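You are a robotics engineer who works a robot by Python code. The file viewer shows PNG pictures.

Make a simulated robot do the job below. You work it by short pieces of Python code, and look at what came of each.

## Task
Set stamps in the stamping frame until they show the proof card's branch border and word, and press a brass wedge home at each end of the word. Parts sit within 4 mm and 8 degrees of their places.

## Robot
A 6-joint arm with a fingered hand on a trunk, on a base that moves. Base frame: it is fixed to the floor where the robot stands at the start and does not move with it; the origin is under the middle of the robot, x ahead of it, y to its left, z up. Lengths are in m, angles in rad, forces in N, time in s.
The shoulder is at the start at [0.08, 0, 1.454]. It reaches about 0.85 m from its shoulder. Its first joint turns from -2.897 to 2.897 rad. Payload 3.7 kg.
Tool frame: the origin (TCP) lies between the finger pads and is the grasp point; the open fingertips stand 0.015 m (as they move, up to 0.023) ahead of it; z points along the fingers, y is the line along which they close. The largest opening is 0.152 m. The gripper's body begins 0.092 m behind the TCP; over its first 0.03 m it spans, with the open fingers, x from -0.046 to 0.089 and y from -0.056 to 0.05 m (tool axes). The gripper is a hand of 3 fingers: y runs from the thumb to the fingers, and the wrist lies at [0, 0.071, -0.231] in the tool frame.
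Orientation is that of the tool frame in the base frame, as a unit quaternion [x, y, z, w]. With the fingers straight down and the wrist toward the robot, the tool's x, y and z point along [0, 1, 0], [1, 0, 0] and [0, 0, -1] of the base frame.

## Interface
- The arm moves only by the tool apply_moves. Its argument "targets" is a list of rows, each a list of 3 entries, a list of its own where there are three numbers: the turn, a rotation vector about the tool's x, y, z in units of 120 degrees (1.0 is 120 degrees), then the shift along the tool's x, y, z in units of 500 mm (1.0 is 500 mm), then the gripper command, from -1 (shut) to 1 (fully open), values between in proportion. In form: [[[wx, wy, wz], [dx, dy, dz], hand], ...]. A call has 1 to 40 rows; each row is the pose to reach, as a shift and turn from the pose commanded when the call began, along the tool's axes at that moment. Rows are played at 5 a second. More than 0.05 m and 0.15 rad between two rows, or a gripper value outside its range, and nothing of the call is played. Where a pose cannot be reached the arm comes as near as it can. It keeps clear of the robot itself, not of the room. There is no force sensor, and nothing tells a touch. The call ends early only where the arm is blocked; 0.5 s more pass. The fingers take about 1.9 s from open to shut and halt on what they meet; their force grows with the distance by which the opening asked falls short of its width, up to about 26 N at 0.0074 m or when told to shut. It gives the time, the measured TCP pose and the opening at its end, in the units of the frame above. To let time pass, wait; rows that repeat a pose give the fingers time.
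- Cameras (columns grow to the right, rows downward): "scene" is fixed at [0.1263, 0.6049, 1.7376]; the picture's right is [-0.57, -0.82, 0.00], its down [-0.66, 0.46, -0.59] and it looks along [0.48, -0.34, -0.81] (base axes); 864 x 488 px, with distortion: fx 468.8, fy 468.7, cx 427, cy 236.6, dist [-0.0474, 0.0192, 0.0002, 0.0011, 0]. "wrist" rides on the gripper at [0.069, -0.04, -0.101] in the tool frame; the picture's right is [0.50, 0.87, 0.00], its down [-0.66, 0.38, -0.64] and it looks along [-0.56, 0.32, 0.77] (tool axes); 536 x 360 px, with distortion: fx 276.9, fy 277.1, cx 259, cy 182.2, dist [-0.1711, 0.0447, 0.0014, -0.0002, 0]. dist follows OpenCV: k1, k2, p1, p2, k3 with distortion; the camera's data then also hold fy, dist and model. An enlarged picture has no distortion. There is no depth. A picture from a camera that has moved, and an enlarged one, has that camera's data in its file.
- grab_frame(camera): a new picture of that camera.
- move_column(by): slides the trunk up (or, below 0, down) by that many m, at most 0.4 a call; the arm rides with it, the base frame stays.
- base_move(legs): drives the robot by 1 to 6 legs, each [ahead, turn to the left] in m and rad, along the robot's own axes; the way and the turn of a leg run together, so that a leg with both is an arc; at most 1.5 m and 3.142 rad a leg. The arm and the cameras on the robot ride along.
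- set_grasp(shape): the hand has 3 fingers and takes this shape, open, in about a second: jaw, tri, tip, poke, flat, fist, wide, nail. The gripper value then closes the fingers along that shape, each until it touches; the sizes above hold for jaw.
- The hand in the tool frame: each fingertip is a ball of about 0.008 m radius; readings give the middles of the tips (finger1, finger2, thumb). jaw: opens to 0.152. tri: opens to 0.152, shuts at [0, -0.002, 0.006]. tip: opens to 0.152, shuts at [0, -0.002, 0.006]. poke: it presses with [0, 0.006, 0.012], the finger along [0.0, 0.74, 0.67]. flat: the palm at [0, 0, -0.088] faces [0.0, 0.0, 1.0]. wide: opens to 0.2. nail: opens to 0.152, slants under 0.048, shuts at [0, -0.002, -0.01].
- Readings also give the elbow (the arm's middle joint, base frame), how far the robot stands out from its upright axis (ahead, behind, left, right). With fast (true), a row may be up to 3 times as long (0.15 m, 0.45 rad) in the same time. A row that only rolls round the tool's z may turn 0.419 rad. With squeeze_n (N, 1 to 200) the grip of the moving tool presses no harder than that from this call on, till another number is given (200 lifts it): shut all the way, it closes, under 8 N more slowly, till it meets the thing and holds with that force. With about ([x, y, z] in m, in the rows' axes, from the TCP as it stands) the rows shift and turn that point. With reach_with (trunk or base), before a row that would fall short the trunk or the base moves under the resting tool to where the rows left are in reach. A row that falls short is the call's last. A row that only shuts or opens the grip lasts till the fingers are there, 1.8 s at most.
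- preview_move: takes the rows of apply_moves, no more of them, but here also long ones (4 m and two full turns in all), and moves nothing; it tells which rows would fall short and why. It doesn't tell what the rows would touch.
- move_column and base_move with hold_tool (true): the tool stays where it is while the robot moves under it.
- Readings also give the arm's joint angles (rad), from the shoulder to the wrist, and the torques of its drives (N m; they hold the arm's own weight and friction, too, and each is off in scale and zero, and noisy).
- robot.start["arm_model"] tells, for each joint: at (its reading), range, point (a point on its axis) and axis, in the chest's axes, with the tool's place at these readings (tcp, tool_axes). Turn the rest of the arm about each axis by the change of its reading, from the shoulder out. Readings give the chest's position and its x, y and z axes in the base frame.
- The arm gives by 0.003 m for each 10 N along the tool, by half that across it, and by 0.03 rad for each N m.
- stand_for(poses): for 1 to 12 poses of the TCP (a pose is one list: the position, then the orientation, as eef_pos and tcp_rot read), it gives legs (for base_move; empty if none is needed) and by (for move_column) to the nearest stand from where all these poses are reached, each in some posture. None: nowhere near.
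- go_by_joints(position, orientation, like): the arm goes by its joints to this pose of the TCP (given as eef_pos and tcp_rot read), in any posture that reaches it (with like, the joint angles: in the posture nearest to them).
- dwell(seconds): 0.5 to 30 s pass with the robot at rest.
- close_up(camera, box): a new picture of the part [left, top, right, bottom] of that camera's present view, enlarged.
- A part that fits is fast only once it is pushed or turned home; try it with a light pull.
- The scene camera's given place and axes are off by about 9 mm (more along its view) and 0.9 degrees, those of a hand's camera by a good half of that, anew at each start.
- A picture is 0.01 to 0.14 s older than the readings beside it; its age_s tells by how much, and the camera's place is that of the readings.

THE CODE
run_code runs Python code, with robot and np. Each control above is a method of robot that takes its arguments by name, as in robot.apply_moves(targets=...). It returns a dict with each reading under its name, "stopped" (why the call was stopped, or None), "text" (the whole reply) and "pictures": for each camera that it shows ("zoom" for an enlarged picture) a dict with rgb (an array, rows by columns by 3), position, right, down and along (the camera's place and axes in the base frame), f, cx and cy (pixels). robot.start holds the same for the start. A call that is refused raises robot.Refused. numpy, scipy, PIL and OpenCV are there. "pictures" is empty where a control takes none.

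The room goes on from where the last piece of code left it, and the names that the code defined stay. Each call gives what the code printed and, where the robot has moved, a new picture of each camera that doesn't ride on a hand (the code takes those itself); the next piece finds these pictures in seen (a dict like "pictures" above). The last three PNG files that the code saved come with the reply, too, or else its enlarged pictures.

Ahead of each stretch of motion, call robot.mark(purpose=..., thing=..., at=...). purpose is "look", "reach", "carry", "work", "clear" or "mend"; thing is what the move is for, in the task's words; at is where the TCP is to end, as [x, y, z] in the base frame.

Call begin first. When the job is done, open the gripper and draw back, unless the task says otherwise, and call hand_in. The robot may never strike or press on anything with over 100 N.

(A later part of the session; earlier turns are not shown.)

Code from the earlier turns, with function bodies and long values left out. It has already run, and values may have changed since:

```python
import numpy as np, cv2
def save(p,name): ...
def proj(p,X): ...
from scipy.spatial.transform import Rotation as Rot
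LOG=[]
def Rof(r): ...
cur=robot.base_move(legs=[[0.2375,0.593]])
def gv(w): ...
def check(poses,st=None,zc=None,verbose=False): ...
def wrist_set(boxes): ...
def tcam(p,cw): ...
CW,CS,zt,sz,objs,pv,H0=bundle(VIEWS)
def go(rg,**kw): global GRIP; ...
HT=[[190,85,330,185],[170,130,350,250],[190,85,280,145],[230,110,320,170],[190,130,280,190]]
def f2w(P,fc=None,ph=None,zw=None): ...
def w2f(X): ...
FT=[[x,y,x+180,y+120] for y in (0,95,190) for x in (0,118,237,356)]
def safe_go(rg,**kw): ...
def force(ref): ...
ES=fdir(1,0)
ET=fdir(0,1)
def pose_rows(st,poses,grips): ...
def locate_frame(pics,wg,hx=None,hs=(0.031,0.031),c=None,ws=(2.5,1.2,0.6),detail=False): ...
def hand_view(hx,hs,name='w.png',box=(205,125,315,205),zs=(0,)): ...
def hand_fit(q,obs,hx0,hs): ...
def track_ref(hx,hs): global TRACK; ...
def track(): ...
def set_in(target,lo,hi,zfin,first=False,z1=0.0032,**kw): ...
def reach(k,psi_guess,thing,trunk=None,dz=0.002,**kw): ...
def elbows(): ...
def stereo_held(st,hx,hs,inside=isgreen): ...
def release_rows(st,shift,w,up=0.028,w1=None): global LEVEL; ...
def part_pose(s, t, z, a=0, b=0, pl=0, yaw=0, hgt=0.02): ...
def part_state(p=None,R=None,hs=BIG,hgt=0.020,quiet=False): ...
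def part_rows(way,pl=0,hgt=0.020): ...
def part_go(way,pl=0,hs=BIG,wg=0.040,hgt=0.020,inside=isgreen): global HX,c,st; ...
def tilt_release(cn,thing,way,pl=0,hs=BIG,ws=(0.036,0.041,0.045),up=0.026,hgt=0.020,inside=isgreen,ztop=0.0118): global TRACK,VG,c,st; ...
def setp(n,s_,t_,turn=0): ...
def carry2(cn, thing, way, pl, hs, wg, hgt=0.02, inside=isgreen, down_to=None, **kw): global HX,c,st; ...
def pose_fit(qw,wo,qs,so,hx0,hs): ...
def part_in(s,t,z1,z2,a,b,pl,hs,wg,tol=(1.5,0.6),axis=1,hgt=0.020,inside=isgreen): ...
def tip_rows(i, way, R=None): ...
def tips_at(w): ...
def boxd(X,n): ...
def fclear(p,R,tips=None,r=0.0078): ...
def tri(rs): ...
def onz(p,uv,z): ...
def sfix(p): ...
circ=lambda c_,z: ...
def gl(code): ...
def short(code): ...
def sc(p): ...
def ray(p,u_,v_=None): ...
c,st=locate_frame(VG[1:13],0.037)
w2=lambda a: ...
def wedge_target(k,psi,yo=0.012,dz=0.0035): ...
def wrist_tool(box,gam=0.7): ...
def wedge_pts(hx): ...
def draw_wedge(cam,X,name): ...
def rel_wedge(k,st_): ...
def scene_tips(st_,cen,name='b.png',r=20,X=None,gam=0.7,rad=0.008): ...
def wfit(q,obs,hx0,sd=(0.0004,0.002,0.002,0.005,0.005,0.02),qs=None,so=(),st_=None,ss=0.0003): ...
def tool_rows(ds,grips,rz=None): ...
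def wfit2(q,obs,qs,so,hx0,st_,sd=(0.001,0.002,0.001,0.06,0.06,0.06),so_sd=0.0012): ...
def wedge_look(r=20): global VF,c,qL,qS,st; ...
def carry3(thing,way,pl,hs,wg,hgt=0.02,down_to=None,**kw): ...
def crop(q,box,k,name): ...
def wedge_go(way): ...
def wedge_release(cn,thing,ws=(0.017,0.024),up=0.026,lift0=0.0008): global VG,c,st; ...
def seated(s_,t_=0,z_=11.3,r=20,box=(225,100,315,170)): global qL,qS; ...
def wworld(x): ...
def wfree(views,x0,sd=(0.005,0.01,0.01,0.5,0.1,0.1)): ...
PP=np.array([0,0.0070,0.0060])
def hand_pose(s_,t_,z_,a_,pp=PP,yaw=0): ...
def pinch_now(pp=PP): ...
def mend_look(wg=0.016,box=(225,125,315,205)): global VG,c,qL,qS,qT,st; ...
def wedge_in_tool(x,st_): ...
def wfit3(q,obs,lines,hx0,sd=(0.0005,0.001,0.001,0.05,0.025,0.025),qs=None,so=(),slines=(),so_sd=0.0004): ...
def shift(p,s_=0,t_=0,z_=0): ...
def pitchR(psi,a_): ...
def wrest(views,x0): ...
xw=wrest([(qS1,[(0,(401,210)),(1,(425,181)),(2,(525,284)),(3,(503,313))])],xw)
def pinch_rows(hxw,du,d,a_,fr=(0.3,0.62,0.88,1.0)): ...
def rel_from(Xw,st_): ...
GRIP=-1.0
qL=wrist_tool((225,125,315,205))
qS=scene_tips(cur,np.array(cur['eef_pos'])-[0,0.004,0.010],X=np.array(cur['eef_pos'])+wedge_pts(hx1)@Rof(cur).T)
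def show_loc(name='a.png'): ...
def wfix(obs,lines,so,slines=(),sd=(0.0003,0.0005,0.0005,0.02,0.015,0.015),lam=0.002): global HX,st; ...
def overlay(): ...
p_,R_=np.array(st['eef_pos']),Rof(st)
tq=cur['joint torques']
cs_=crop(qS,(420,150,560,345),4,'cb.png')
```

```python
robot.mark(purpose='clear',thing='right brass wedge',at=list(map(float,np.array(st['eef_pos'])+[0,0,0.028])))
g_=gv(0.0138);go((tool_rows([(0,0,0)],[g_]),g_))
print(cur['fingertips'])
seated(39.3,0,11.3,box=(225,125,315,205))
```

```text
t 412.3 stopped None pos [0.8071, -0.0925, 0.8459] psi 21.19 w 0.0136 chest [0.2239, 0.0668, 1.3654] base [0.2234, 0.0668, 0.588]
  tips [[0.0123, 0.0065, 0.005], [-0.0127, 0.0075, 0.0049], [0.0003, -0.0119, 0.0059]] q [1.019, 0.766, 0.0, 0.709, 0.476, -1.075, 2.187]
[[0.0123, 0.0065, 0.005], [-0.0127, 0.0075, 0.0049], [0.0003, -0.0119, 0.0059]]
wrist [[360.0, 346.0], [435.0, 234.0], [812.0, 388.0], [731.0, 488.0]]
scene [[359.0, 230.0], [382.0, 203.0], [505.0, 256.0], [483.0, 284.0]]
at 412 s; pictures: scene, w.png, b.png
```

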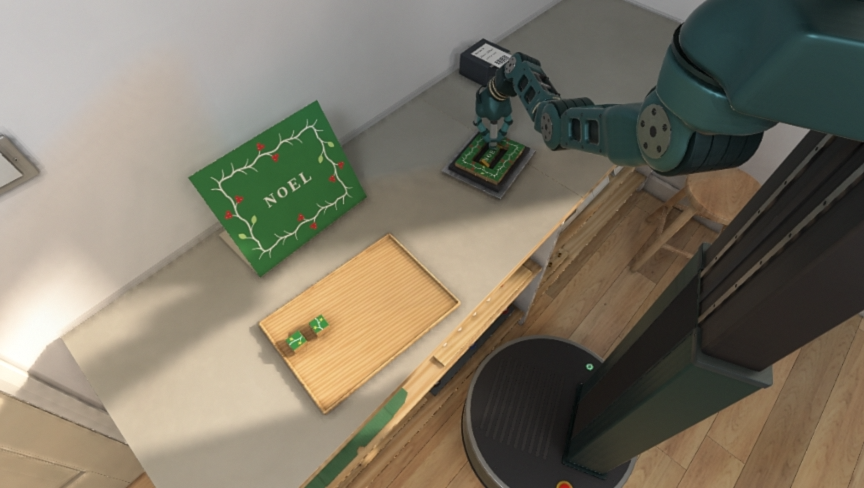

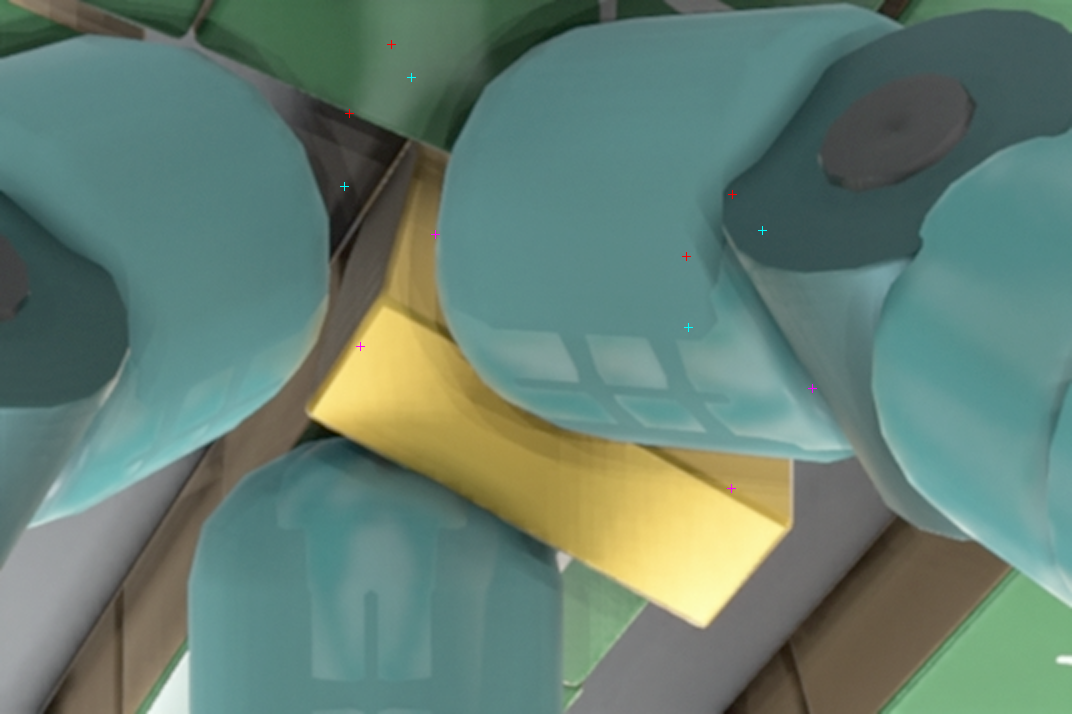

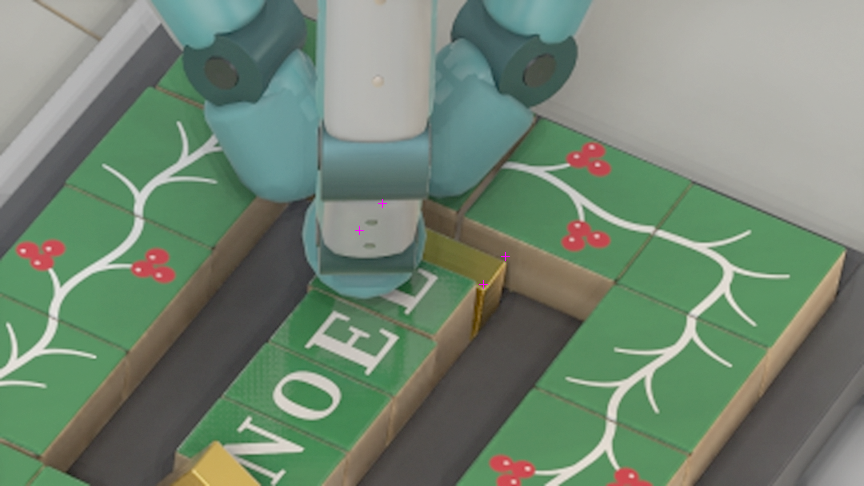

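```python
seated(39.3,0,11.3,box=(225,125,315,205))
for r in LOG[-32:]:
    R_=Rof(r);zz=R_[:,2];a_=np.degrees(np.arctan2(zz@ET,-zz[2]))
    tp=np.array(r['fingertips']);pm=np.array(r['eef_pos'])+R_@tp[:2].mean(0)
    print('%.1f'%r['clock'],np.round(w2f(pm)*1e3,1),'a %.1f'%a_,'w',r['grip_width'],np.round(tp*1e3,1).tolist())
print(np.round(wworld(xw)*1e3,1))
```

```text
wrist [[360.0, 346.0], [434.0, 234.0], [812.0, 388.0], [731.0, 488.0]]
scene [[359.0, 230.0], [382.0, 203.0], [505.0, 256.0], [483.0, 284.0]]
356.2 [ 25.9   4.1 151.1] a -0.1 w 0.0151 [[19.5, 11.2, 5.5], [-18.1, 9.8, 4.9], [0.0, -4.8, 4.2]]
358.2 [26.8  3.4 36. ] a -0.1 w 0.0151 [[19.5, 11.2, 5.5], [-18.1, 9.8, 4.9], [0.7, -4.2, 4.7]]
359.3 [19.9 -0.8 22.3] a 0.7 w 0.0153 [[19.5, 11.2, 5.5], [-18.1, 9.8, 4.9], [0.7, -4.2, 4.7]]
360.2 [22.8 -1.3 17.1] a 1.2 w 0.0153 [[19.5, 11.2, 5.5], [-18.1, 9.8, 4.9], [0.7, -4.2, 4.7]]
362.9 [17.6  0.2 46.5] a -0.1 w 0.0371 [[23.4, 12.8, 5.2], [-22.9, 12.7, 5.4], [-0.3, -26.8, 6.1]]
366.4 [-488.5 -101.    28.4] a -0.1 w 0.025 [[18.5, 10.3, 6.4], [-16.8, 9.6, 6.3], [0.5, -20.3, 6.0]]
367.6 [-488.7  -98.2    3.5] a -0.1 w 0.025 [[18.5, 10.3, 6.4], [-16.8, 9.6, 6.3], [0.5, -20.3, 6.0]]
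370.3 [-486.4  -92.1   28.9] a -0.1 w 0.0049 [[9.6, 4.8, 6.9], [-11.7, 6.4, 6.0], [0.0, -5.2, 5.5]]
377.8 [-42.2   5.1  34.6] a 0.3 w 0.0056 [[8.2, 5.2, 5.6], [-11.5, 5.3, 5.5], [0.0, -5.2, 5.5]]
379.8 [-39.2   2.7  24.9] a 9.1 w 0.0056 [[8.2, 5.2, 5.6], [-11.5, 5.3, 5.5], [0.0, -5.2, 5.5]]
380.7 [-40.8   4.5  20.8] a 9.3 w 0.0056 [[8.2, 5.2, 5.6], [-11.5, 5.3, 5.5], [0.0, -5.2, 5.5]]
381.4 [-40.    3.3  21.5] a 9.2 w 0.0055 [[8.2, 5.2, 5.6], [-11.5, 5.3, 5.5], [0.0, -5.2, 5.5]]
384.1 [-39.7  -2.5  51.8] a 0.1 w 0.0243 [[17.4, 10.1, 5.1], [-17.7, 9.7, 5.3], [0.4, -20.0, 6.5]]
385.7 [-38.7   2.7  26.7] a 32.1 w 0.0165 [[14.2, 7.9, 6.1], [-14.3, 8.4, 6.2], [-0.6, -15.9, 6.3]]
386.5 [-39.    0.1  20.2] a 32.2 w 0.0165 [[14.2, 7.9, 6.1], [-14.3, 8.4, 6.2], [-0.6, -15.9, 6.3]]
387.1 [-39.4   3.6  24.2] a 32.0 w 0.0145 [[9.2, 5.1, 3.7], [-9.9, 5.1, 4.5], [-0.2, -9.3, 3.2]]
387.8 [-38.8   1.3  23.1] a 32.0 w 0.013 [[14.2, 7.7, 5.8], [-13.2, 7.9, 6.5], [0.5, -15.2, 5.6]]
388.3 [-37.2   1.3  20.7] a 32.2 w 0.0136 [[14.2, 7.7, 5.8], [-12.9, 8.1, 6.6], [0.5, -15.2, 5.6]]
389.4 [-39.5   1.8  20.6] a 32.2 w 0.004 [[9.3, 5.9, 5.7], [-9.9, 5.9, 6.8], [0.2, -4.4, 3.9]]
390.0 [-37.3   1.4  21.5] a 31.9 w 0.0026 [[9.3, 5.9, 5.7], [-9.9, 5.9, 6.8], [-0.6, -3.5, 5.0]]
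390.6 [-39.3  -1.1  27.2] a 32.0 w 0.0027 [[9.3, 5.9, 5.7], [-9.9, 5.9, 6.8], [-0.6, -3.5, 5.0]]
391.9 [-38.9   8.1  27.1] a 5.1 w 0.0027 [[9.0, 5.1, 5.9], [-7.9, 5.5, 6.1], [-0.1, -5.7, 4.4]]
393.0 [-38.9   9.9  20. ] a 5.2 w 0.0094 [[12.4, 7.0, 6.4], [-12.3, 7.2, 7.2], [-0.2, -12.2, 5.5]]
398.0 [-696.6   26.5   28.3] a -0.4 w 0.0242 [[17.3, 9.7, 6.0], [-16.3, 9.9, 6.1], [-0.3, -19.7, 6.0]]
399.0 [-697.9   28.1    6.2] a -1.0 w 0.0242 [[17.3, 9.7, 6.0], [-16.3, 9.9, 6.1], [-0.3, -19.7, 6.0]]
401.9 [-701.5   26.4   30.5] a -1.0 w 0.0074 [[10.0, 6.3, 5.9], [-11.3, 5.7, 5.1], [0.4, -10.0, 4.5]]
406.8 [39.4  5.9 35. ] a 0.1 w 0.0059 [[10.0, 6.3, 5.9], [-10.0, 6.0, 6.3], [0.4, -10.0, 4.5]]
408.1 [40.2  6.3 25.3] a -4.7 w 0.007 [[10.0, 6.3, 5.9], [-10.0, 6.0, 6.3], [0.4, -10.0, 4.5]]
409.2 [37.7  6.2 20.9] a -5.5 w 0.0065 [[10.0, 6.3, 5.9], [-10.0, 6.0, 6.3], [0.4, -10.0, 4.5]]
410.3 [39.   7.2 21. ] a -5.6 w 0.0068 [[10.0, 6.3, 5.9], [-9.8, 6.3, 4.7], [0.4, -10.0, 4.5]]
411.2 [39.5  9.4 20.7] a -5.5 w 0.0075 [[9.9, 5.8, 5.0], [-9.8, 6.3, 4.7], [0.4, -10.0, 4.5]]
412.3 [39.6  8.5 18.7] a -5.4 w 0.0136 [[12.3, 6.5, 5.0], [-12.7, 7.5, 4.9], [0.3, -11.9, 5.9]]
[[-43.5   4.5  20.5]
 [-34.9   4.4  20.5]
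 [-35.3 -17.7   7.8]
 [-43.9 -17.6   7.8]
 [-43.4  12.4   6.8]
 [-34.8  12.2   6.8]
 [-35.2  -9.9  -5.9]
 [-43.8  -9.7  -5.9]
 [-41.8  15.4   1.6]
 [-36.3  15.2   1.6]
 [-36.7  -6.9 -11.1]
 [-42.2  -6.8 -11.1]]
at 412 s; pictures: w.png, b.png
```

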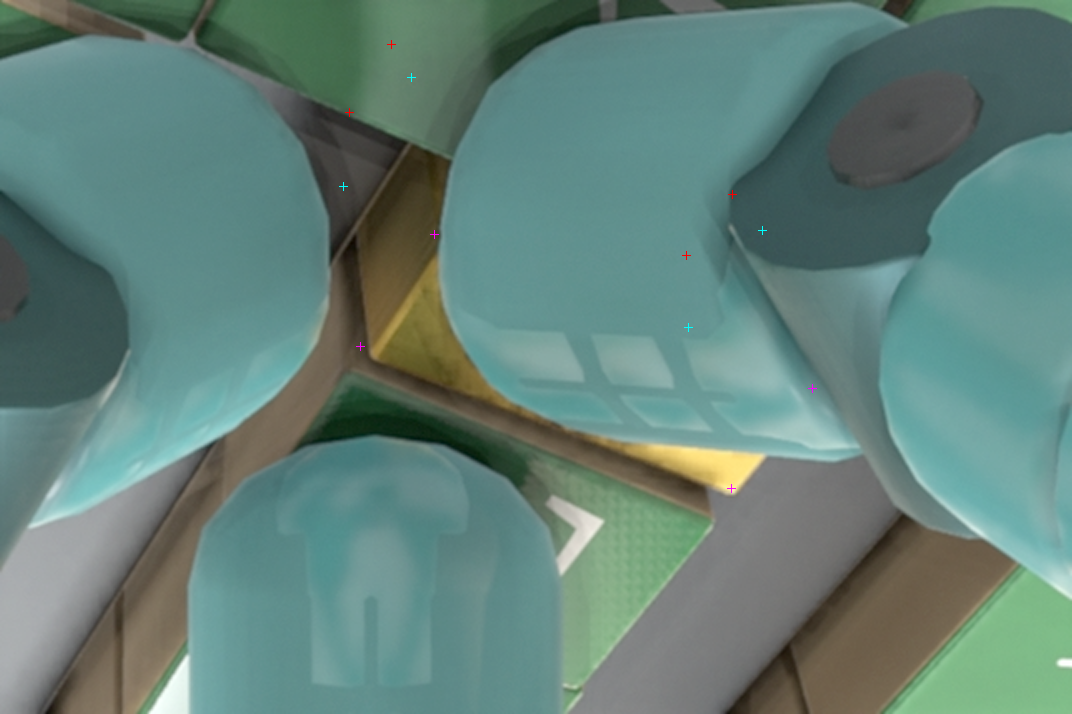

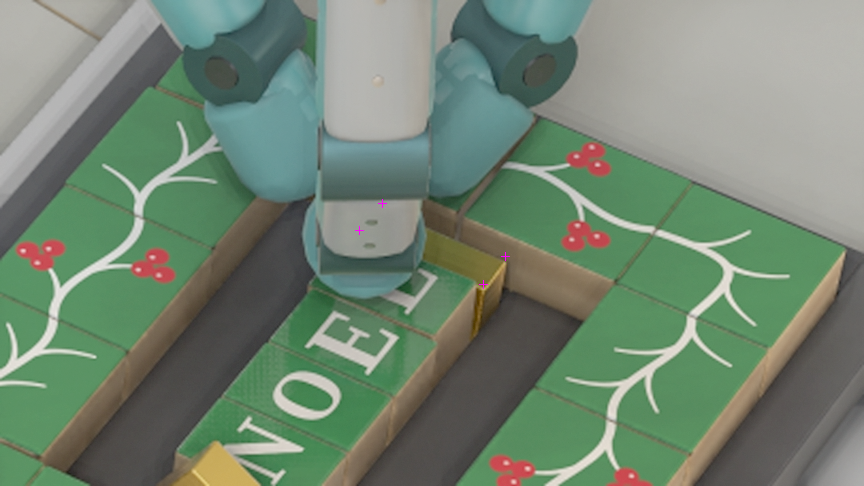

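```python
VG=wrist_set(FT+HT);c,st=locate_frame(VG[1:13],0.0138)
p0=pinch_now();print(p0)
way=[(p0[0],p0[1],p0[2]+3,-5.4),(p0[0],p0[1]-0.5,p0[2]+9,-2),(31,6,34,4),(8,4,38,11),(-18,3,38,18),(-34,2.2,36,23),(-39.3,2,31.5,25),(-39.3,2,27.5,25)]
poses=[hand_pose(*w) for w in way];G=[gv(0.0138)]+[gv(0.0168)]*(len(way)-1)
check([(p,0,R) for p,R in poses])
robot.mark(purpose='mend',thing='left brass wedge',at=list(map(float,hand_pose(-39.3,3.3,19.3,25)[0])))
safe_go((pose_rows(st,poses,G),G[-1]))
mend_look(0.0168)
```

```text
edges oT:43(1.0) oRf:64(-1.0) oB:2(-0.0) | T1:12(0.9) B1:12(1.9) B2:17(0.7) L1:6(1.0) T3:21(0.5) L2:20(0.4) B3:4(1.8) N:2(1.0) R1:11(4.5) BL:2(2.4) R2:19(0.6) TR:39(2.9) TL:2(4.4) L:16(1.0)
seen tool [ 0.8066 -0.0915  0.8444] psi 21.11 z axis [-0.0877 -0.0404 -0.9953] | minus reading [-0.5   1.04 -1.48] sd [0.9  1.06 0.77 0.17 0.15 0.08]
[38.58  8.33 16.21]
rows 8 maxD 0.591 qmin [ 1.02  0.24  0.7   0.49 -1.16  2.  ] qmax [ 1.12  0.77  1.46  0.98 -1.04  2.18] maxdq 0.21
t 414.5 stopped None pos [0.7675, -0.0228, 0.86] psi 21.78 w 0.0161 chest [0.2243, 0.0666, 1.3655] base [0.2234, 0.0668, 0.588]
  tips [[0.0152, 0.0086, 0.0066], [-0.013, 0.0076, 0.0064], [0.0007, -0.016, 0.0061]] q [1.117, 0.244, 0.0, 1.45, 0.967, -1.052, 2.011]
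edges oT:44(-1.7) oB:15(-0.3) oL:13(-0.0) | T1:29(0.7) B2:12(2.0) L1:15(0.4) T2:24(1.3) T3:8(2.0) L2:6(0.2) B3:30(0.6) N:10(3.0) BR:4(4.2) R1:15(1.5) BL:20(1.2) O:29(2.3) E:31(3.2) R2:6(2.2) TL:15(1.8) L:48(1.5)
seen tool [ 0.7696 -0.0223  0.8583] psi 21.89 z axis [ 0.3846  0.1569 -0.9097] | minus reading [ 2.13  0.47 -1.67] sd [0.87 0.89 0.73 0.14 0.14 0.07]
wrist [[464.0, 378.0], [544.0, 274.0], [894.0, 431.0], [809.0, 523.0], [448.0, 145.0], [493.0, 81.0]]
[439. 124.] 45
[357. 216.] 46
[294.  80.] 46
[[369. 206.]
 [394. 177.]
 [495. 279.]
 [470. 308.]]
pinch point [-39.26   3.1   27.05] {'f1': ('N', np.float64(6.5)), 'f2': ('L2', np.float64(7.2)), 'th': ('T1', np.float64(18.6))}
at 414 s; pictures: scene, w.png, b.png
```

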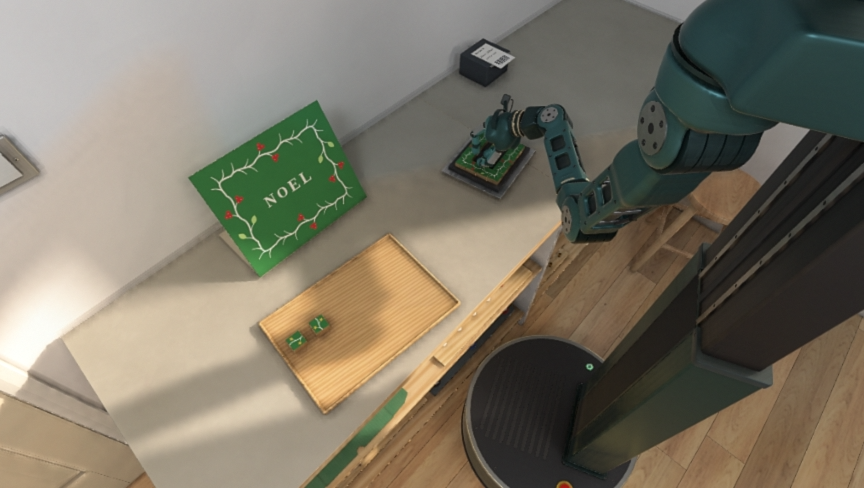

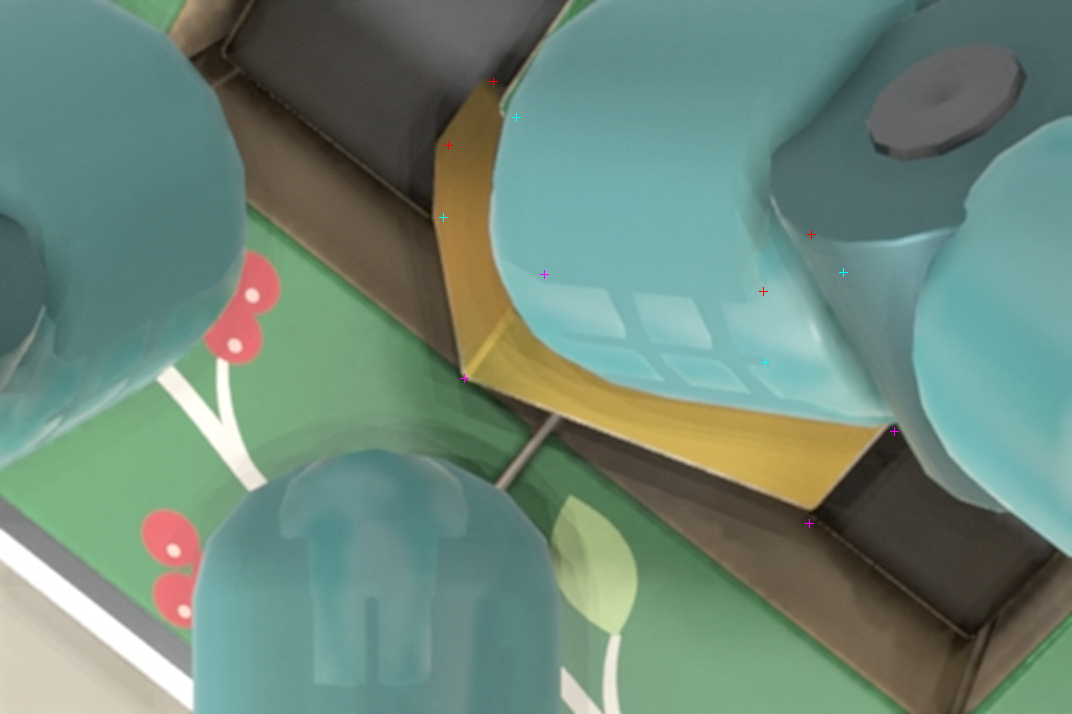

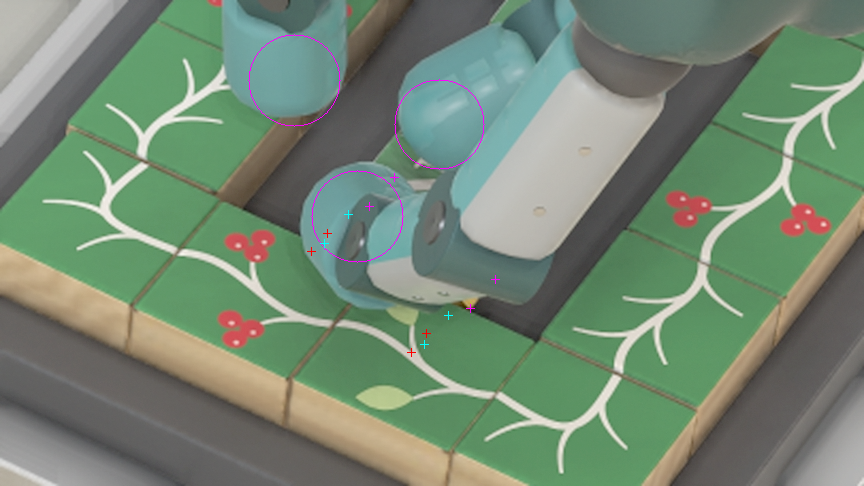

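```python
xw2=wfree([(qL,[(0,(464,378)),(3,(812,511)),(8,(436,147)),(9,(485,81)),(4,(433,215))]),(qS,[(3,(470,306))])],xw,sd=(0.001,0.001,0.0005,0.05,0.05,0.05))
print(pinch_now())
```

```text
top centre [-39.01  -6.34  14.16] pitch/roll/yaw [31.2 -0.8 -0.2] max res 1.1
[[-43.3, 4.6, 20.8], [-34.7, 4.6, 20.7], [-34.8, -17.2, 7.5], [-43.4, -17.3, 7.6], [-43.5, 12.7, 7.3], [-34.9, 12.8, 7.2], [-34.9, -9.0, -6.0], [-43.5, -9.1, -5.9], [-42.0, 15.8, 2.1], [-36.5, 15.9, 2.1], [-36.6, -5.9, -11.1], [-42.1, -6.0, -11.1]]
[-39.26   3.1   27.05]
at 414 s; pictures: none, as the robot has not moved
```

```python
xw=xw2;tq=cur['joint torques']
way=[(-39.2,3.3,25.5,25),(-39.2,3.4,22,25),(-39.2,3.5,19.6,25),(-39.2,3.5,18.8,25)]
poses=[hand_pose(*w) for w in way];G=[gv(0.0135)]*len(way)
safe_go((pose_rows(st,poses,G),G[-1]))
mend_look(0.0135);force(tq)
```

```text
t 415.5 stopped None pos [0.7696, -0.0237, 0.8518] psi 21.86 w 0.0137 chest [0.2239, 0.0668, 1.3655] base [0.2234, 0.0668, 0.588]
  tips [[0.012, 0.0055, 0.0056], [-0.0136, 0.0078, 0.0059], [0.0, -0.0153, 0.0062]] q [1.122, 0.246, 0.0, 1.412, 1.0, -1.028, 1.963]
edges oT:47(-1.6) oB:14(-0.2) oL:12(-0.3) | T1:27(0.8) B1:2(0.7) B2:9(2.0) L1:19(1.7) T2:24(1.8) T3:9(1.7) B3:35(0.3) N:3(4.5) R1:14(2.9) BL:21(1.2) O:33(2.4) E:32(3.1) R2:6(1.1) TL:14(2.1) L:49(1.5)
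seen tool [ 0.7709 -0.0226  0.8505] psi 21.93 z axis [ 0.3963  0.1578 -0.9044] | minus reading [ 1.31  1.15 -1.33] sd [0.85 0.86 0.77 0.13 0.14 0.06]
wrist [[425.0, 453.0], [505.0, 344.0], [876.0, 496.0], [790.0, 592.0], [404.0, 206.0], [449.0, 140.0]]
[411. 151.] 45
[349. 248.] 46
[288. 116.] 45
[[370. 207.]
 [394. 178.]
 [494. 280.]
 [470. 309.]]
pinch point [-38.57   4.31  19.14] {'f1': ('N', np.float64(0.9)), 'f2': ('L2', np.float64(-0.4)), 'th': ('T1', np.float64(11.0))}
force about [-0. -1. -1.]
at 416 s; pictures: scene, w.png, b.png
```

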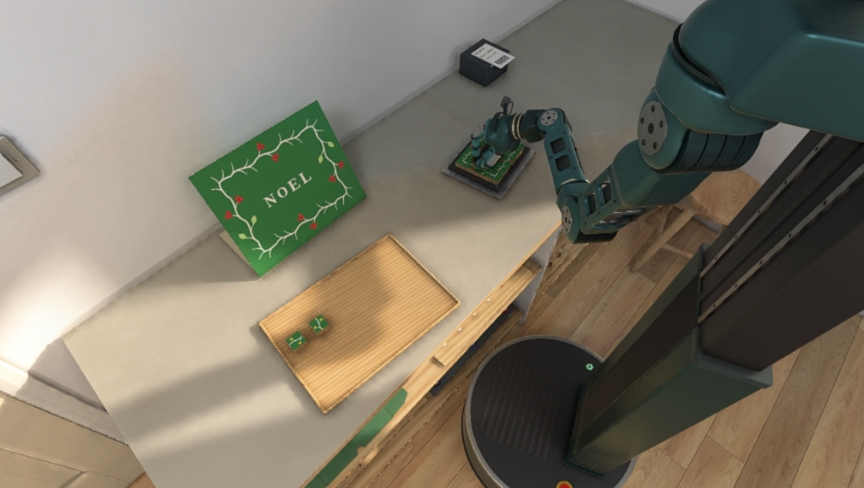

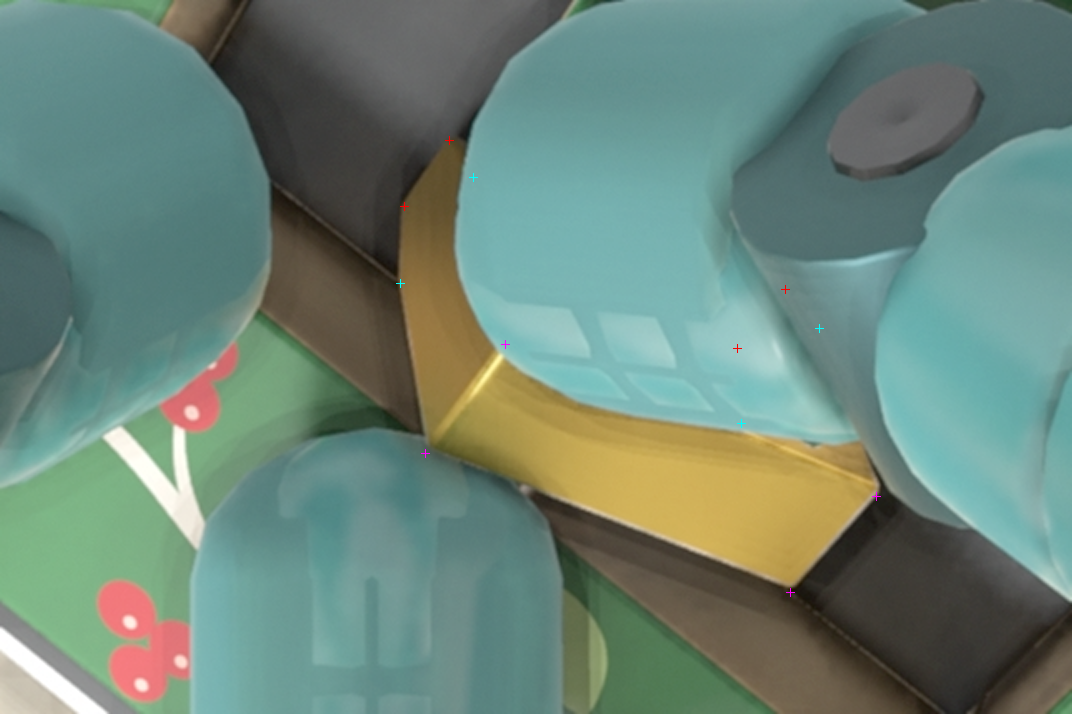

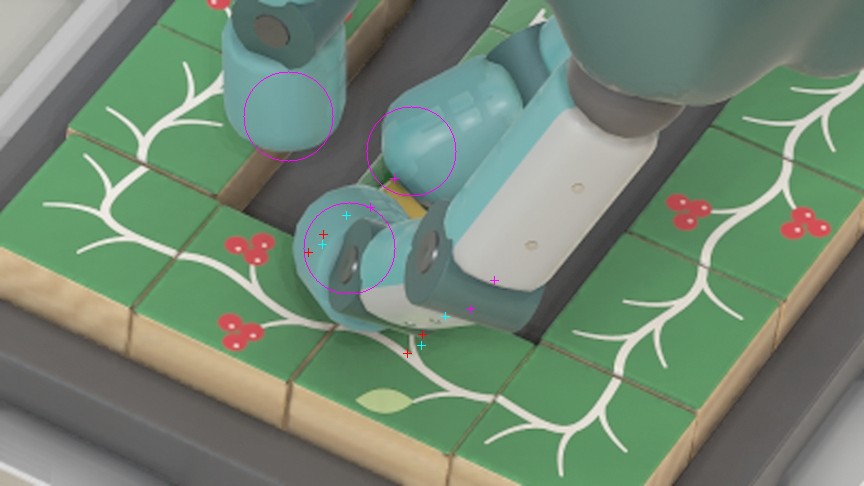

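```python
p_,R_=np.array(st['eef_pos']),Rof(st)
safe_go((pose_rows(st,[(shift(p_,-0.3,-1.7,-0.3),R_),(shift(p_,-0.3,-1.9,-1.5),R_)],[GRIP]*2),GRIP))
mend_look(0.0135);force(tq)
print(np.round(wedge_in_tool(xw,st)[:3]*1e3,2))
```

```text
t 416.4 stopped None pos [0.767, -0.0239, 0.8511] psi 21.86 w 0.0138 chest [0.2238, 0.0667, 1.3655] base [0.2234, 0.0668, 0.588]
  tips [[0.0124, 0.0065, 0.0069], [-0.0127, 0.0079, 0.0059], [0.0, -0.0153, 0.0062]] q [1.124, 0.239, 0.0, 1.417, 1.002, -1.03, 1.96]
edges oT:47(-1.8) oB:13(-0.2) oL:12(-0.2) | T1:29(0.8) B1:2(0.6) B2:7(1.9) L1:18(2.0) T2:24(1.7) T3:9(1.5) L2:2(2.0) B3:38(0.3) N:6(0.4) BR:2(4.1) R1:14(3.0) BL:22(1.2) O:33(2.4) E:33(3.2) R2:4(1.2) TL:19(1.8) L:46(1.2)
seen tool [ 0.7688 -0.0233  0.8497] psi 21.89 z axis [ 0.3972  0.1567 -0.9043] | minus reading [ 1.76  0.57 -1.36] sd [0.84 0.86 0.74 0.13 0.13 0.06]
wrist [[388.0, 432.0], [467.0, 321.0], [843.0, 475.0], [758.0, 573.0], [372.0, 187.0], [416.0, 119.0]]
[423. 165.] 45
[363. 253.] 46
[299. 124.] 45
[[370. 207.]
 [394. 178.]
 [494. 280.]
 [470. 309.]]
pinch point [-38.64   2.03  18.41] {'f1': ('N', np.float64(-1.5)), 'f2': ('L2', np.float64(-1.2)), 'th': ('L2', np.float64(11.3))}
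force about [ 3. -1. -4.]
[-0.42 16.38  6.27]
at 416 s; pictures: scene, w.png, b.png
```

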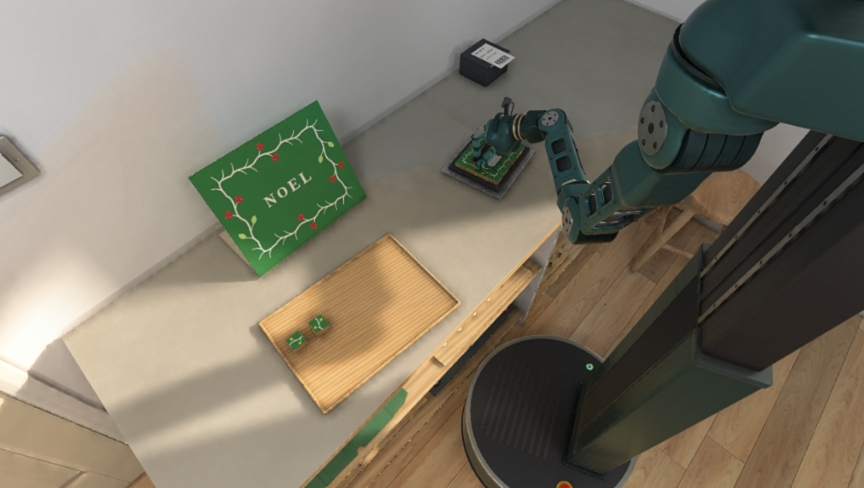

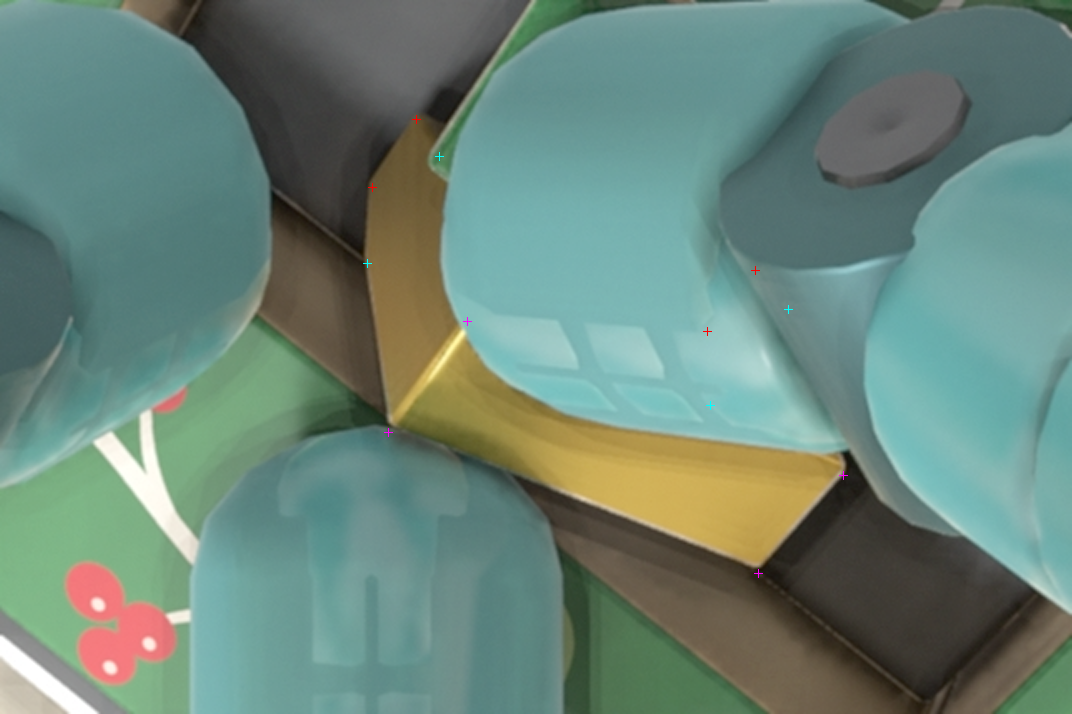

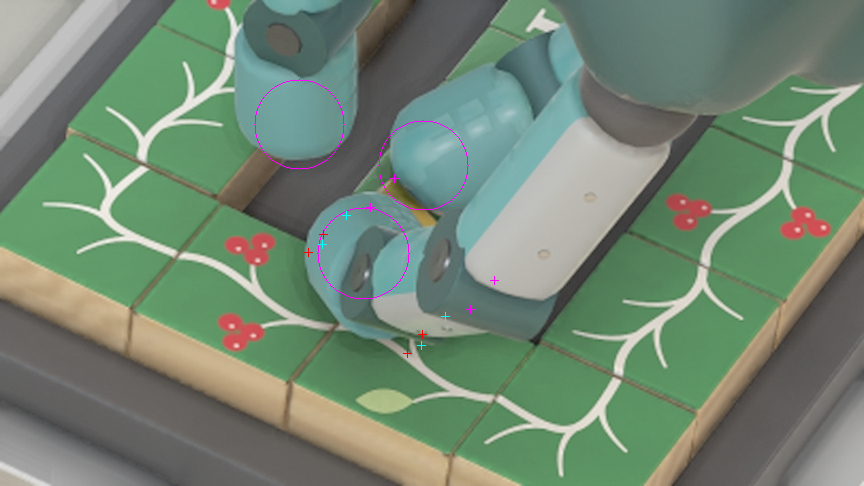

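```python
p_,R_=np.array(st['eef_pos']),Rof(st)
safe_go((pose_rows(st,[(shift(p_,0,0.3,-0.8),R_),(shift(p_,0,0.3,-0.8),R_),(shift(p_,0,0.3,-0.8),R_)],[-1,-1,-1]),-1),squeeze_n=8)
mend_look(0.006);force(tq)
```

```text
t 417.9 stopped None pos [0.7656, -0.025, 0.8509] psi 21.86 w 0.0051 chest [0.2227, 0.0684, 1.3648] base [0.2234, 0.0667, 0.588]
  tips [[0.0091, 0.0042, 0.0067], [-0.0112, 0.0061, 0.0066], [-0.0005, -0.0043, 0.0036]] q [1.126, 0.239, 0.0, 1.414, 1.002, -1.03, 1.957]
edges oT:50(-1.7) oB:14(-0.3) oL:1(-0.4) | T1:31(0.9) B2:20(1.5) L1:19(1.5) T2:24(1.5) T3:9(1.7) B3:28(0.3) N:9(2.6) R1:14(1.6) BL:20(1.3) O:39(2.5) E:31(3.2) R2:4(2.4) TL:23(1.3) L:40(1.7)
seen tool [ 0.7679 -0.024   0.8489] psi 21.89 z axis [ 0.3959  0.1578 -0.9046] | minus reading [ 2.35  1.05 -2.04] sd [1.11 0.9  0.8  0.13 0.16 0.07]
wrist [[366.0, 430.0], [444.0, 319.0], [823.0, 474.0], [738.0, 572.0], [351.0, 184.0], [395.0, 116.0]]
[410. 172.] 45
[363. 248.] 45
[356. 164.] 45
[[370. 207.]
 [394. 178.]
 [494. 280.]
 [470. 309.]]
pinch point [-38.36   1.04  17.53] {'f1': ('N', np.float64(-1.2)), 'f2': ('L2', np.float64(-1.9)), 'th': ('N', np.float64(6.7))}
force about [ 3.  0. -4.]
at 418 s; pictures: scene, w.png, b.png
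```

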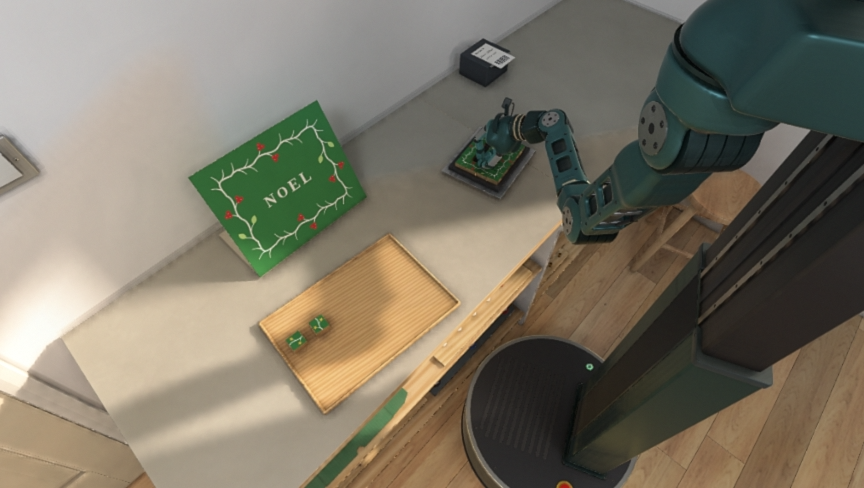

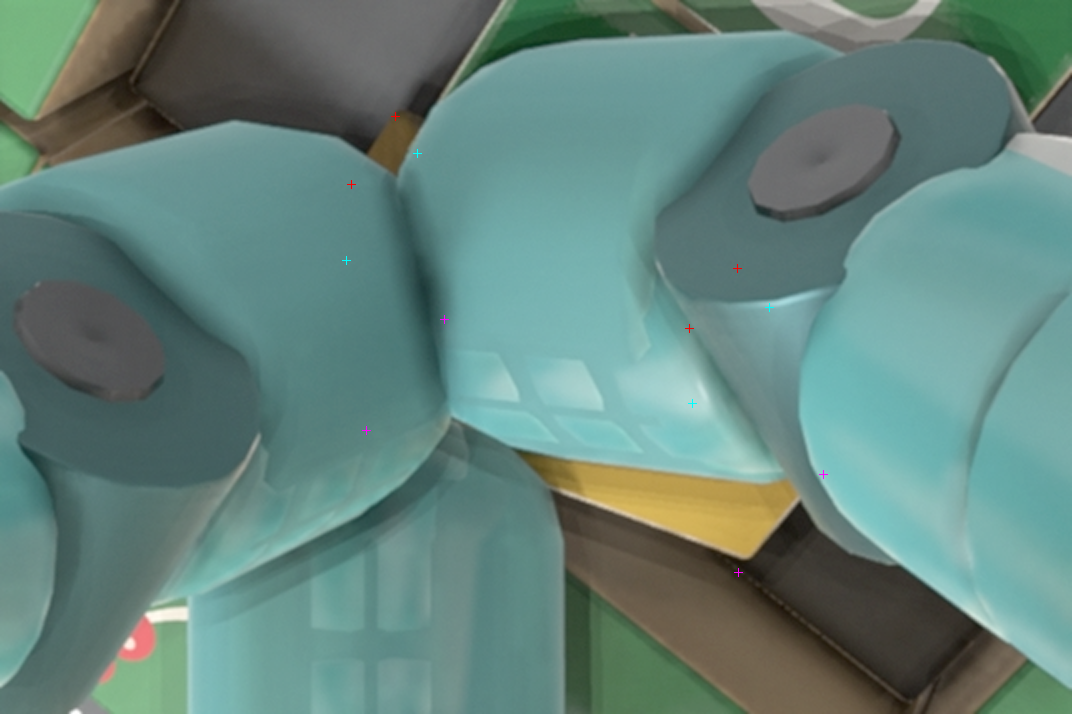

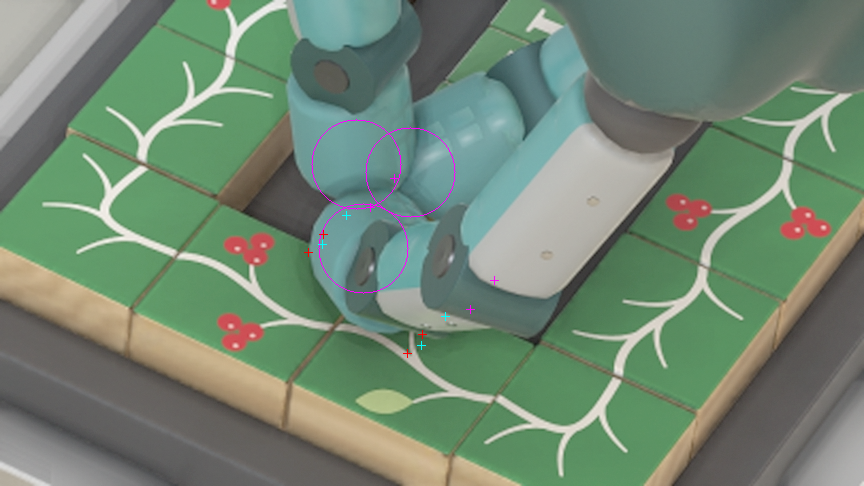

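```python
p_,R_=np.array(st['eef_pos'])+np.array([0,0,0.001])+np.array(ES)*0.0008,Rof(st)
E_=f2w(np.array([-0.0385,0.01335,0.0]));poses=[]
for k_,ang in enumerate([1.5,4.5,8,12,16,20,24,27.5,29.5]):
    Q=Rot.from_rotvec(-np.array(ES)*np.radians(ang)).as_matrix();poses.append((E_+Q@(p_-E_)+[0,0,0.0011*min(1,(k_+1)/2)],Q@R_))
st=dict(st,eef_pos=list(p_))
print([np.round(w2f(p+R@PP)*1e3,1).tolist() for p,R in poses])
tq=cur['joint torques'];safe_go((pose_rows(st,poses,[-1]*len(poses)),-1))
xw=np.array([-0.0385,0.003,0.0216,0.03,0,0]);mend_look(0.006)
```

```text
[[-37.6, 1.5, 19.4], [-37.6, 2.5, 20.5], [-37.6, 3.7, 21.2], [-37.6, 5.2, 21.8], [-37.6, 6.6, 22.3], [-37.6, 8.1, 22.7], [-37.6, 9.6, 23.0], [-37.6, 11.0, 23.2], [-37.6, 11.8, 23.3]]
t 420.3 stopped None pos [0.7794, -0.0188, 0.8529] psi 21.53 w 0.0053 chest [0.2231, 0.0684, 1.3648] base [0.2234, 0.0668, 0.588]
  tips [[0.0091, 0.0042, 0.0067], [-0.0109, 0.0061, 0.0064], [-0.0005, -0.0043, 0.0036]] q [0.911, 0.518, 0.0, 1.19, 0.412, -1.232, 2.391]
edges oT:36(-0.6) sRf:2(-2.5) | T1:36(0.3) B2:19(0.5) L1:3(1.0) T2:27(2.3) T3:8(1.2) B3:41(0.5) N:4(1.2) BR:8(2.7) R1:16(1.7) BL:13(3.7) O:41(0.9) E:30(1.6) R2:7(2.3) TL:4(0.7) L:43(0.7)
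seen tool [ 0.7799 -0.0188  0.85  ] psi 21.77 z axis [-0.0689 -0.0342 -0.997 ] | minus reading [ 0.51 -0.   -2.92] sd [1.47 0.92 0.99 0.15 0.22 0.09]
wrist [[362.0, 407.0], [440.0, 296.0], [821.0, 450.0], [736.0, 549.0], [347.0, 162.0], [391.0, 94.0]]
[406. 194.] 45
[360. 264.] 45
[337. 197.] 45
[[357. 227.]
 [381. 198.]
 [507. 258.]
 [483. 288.]]
pinch point [-38.71  10.39  21.62] {'f1': ('N', np.float64(1.5)), 'f2': ('L2', np.float64(1.8)), 'th': ('L2', np.float64(7.3))}
at 420 s; pictures: scene, w.png, b.png
```

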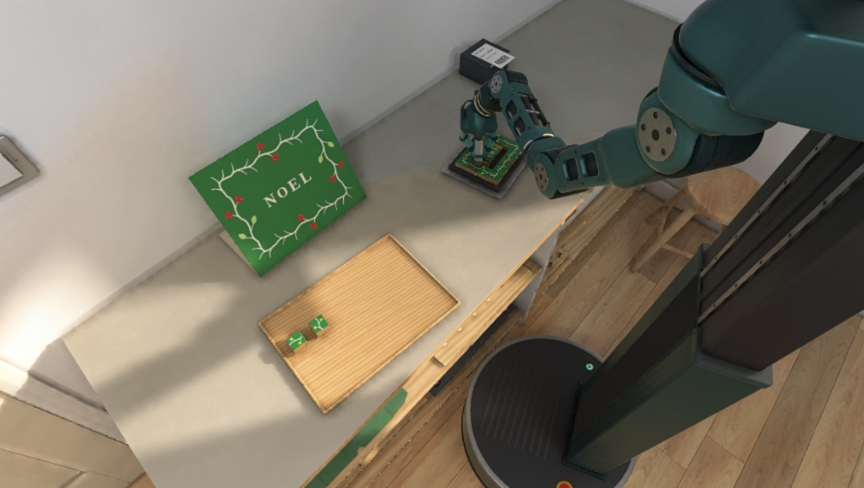

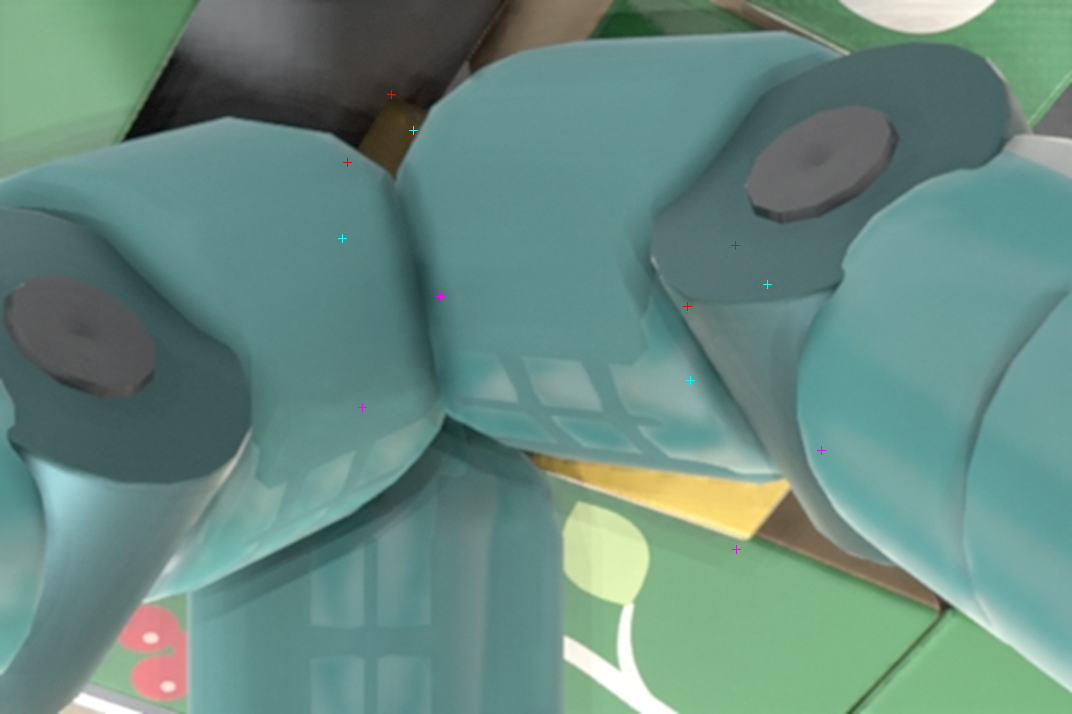

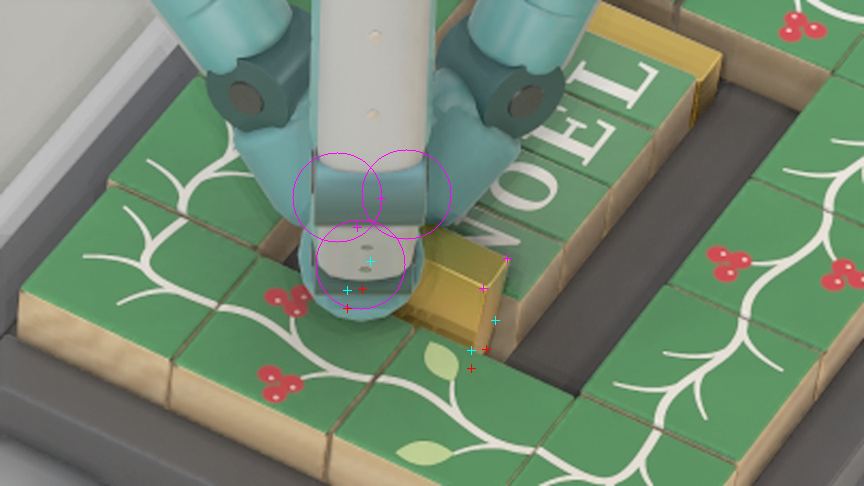

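```python
cs_=crop(qS,(380,210,540,380),4,'cb.png');cw_=crop(qL,(330,40,500,200),4,'cw.png');force(tq)
```

```text
force about [ 1. -2.  3.]
at 420 s; pictures: cb.png, cw.png
```

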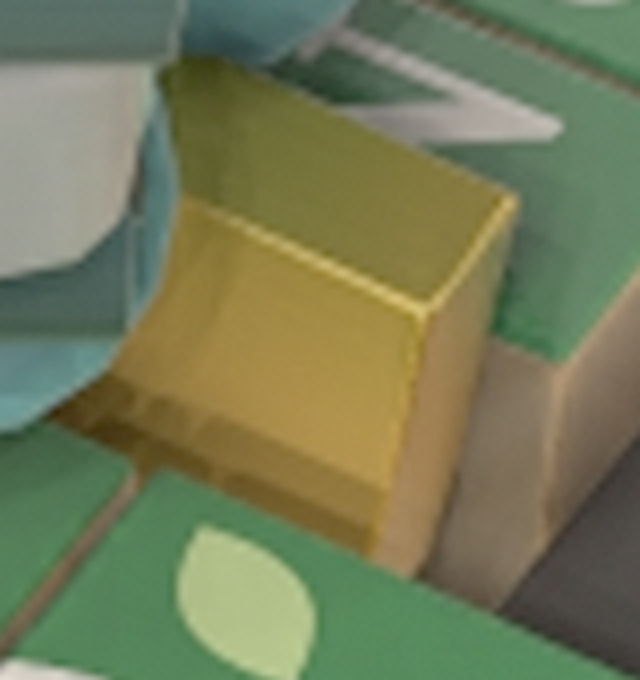

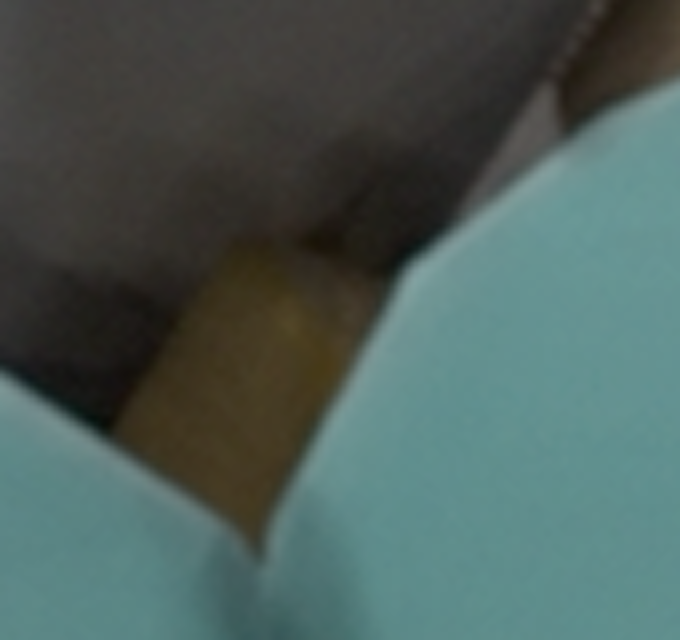

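```python
HX=wedge_in_tool(xw,st);print(np.round(HX[:3]*1e3,2),np.round(np.degrees(HX[3:]),1))
wfix([(3,(750,540)),(9,cw_(237,235))],[((0,3),(560,477)),((8,9),cw_(115,430))],[(2,cs_(516,196)),(3,cs_(424,313))],slines=[((0,3),cs_(185,198)),((1,2),cs_(270,75)),((3,7),cs_(385,490)),((2,6),cs_(462,460))],sd=(0.001,0.002,0.002,0.1,0.05,0.05),lam=0.001)
def overlayL():
    cm=tcam(qL,CW);R_=Rof(st);p_=np.array(st['eef_pos'])
    pts=[(-44,13.35,0),(-36,13.35,0),(-32.8,13.35,0),(-28,13.35,0),(-44,-13.35,0),(-32.8,-13.35,0),(-28,-13.35,0)]
    Xf=np.array([f2w(np.array(a)*1e-3) for a in pts])
    im_=np.ascontiguousarray(qL['rgb']).copy()
    for a,b in zip(proj(cm,(Xf-p_)@R_),pts): cv2.drawMarker(im_,tuple(int(round(x)) for x in a),(255,0,0),cv2.MARKER_CROSS,10)
    for a in proj(cm,wedge_pts(HX)): cv2.drawMarker(im_,tuple(int(round(x)) for x in a),(0,255,255),cv2.MARKER_CROSS,8)
    save(im_,'w.png')
    im_=np.ascontiguousarray(qS['rgb']).copy()
    for a in proj(qS,Xf): cv2.drawMarker(im_,tuple(int(round(x)) for x in a),(255,0,0),cv2.MARKER_CROSS,8)
    for a in proj(qS,p_+wedge_pts(HX)@R_.T): cv2.drawMarker(im_,tuple(int(round(x)) for x in a),(0,255,255),cv2.MARKER_CROSS,6)
    save(im_,'b.png')
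overlayL()
```

```text
[ 0.19 14.37  6.59] [ 6.1 -0.4  0.2]
wedge in tool mm [ 0.57 14.83  6.73] deg [ 7.39 -1.1  -1.17] hand moved [-0.07  0.16  0.  ] max res 1.2 minus reading [ 0.64  0.13 -2.91]
bottom [-38.5    3.83  -0.26] far up 3.0 right up -0.8 turn 1.3 
  corners [[-43.1, 16.5, 0.5], [-34.5, 16.7, 0.3], [-33.9, -8.8, -1.0], [-42.5, -9.0, -0.9]] 
  tips low {'f1': [-29.7, 13.3, 13.3], 'f2': [-49.7, 11.4, 13.6], 'th': [-39.3, 22.0, 15.7]}
{'f1': ('N', np.float64(1.0)), 'f2': ('L2', np.float64(1.3)), 'th': ('L2', np.float64(6.8))}
at 420 s; pictures: w.png, b.png
```

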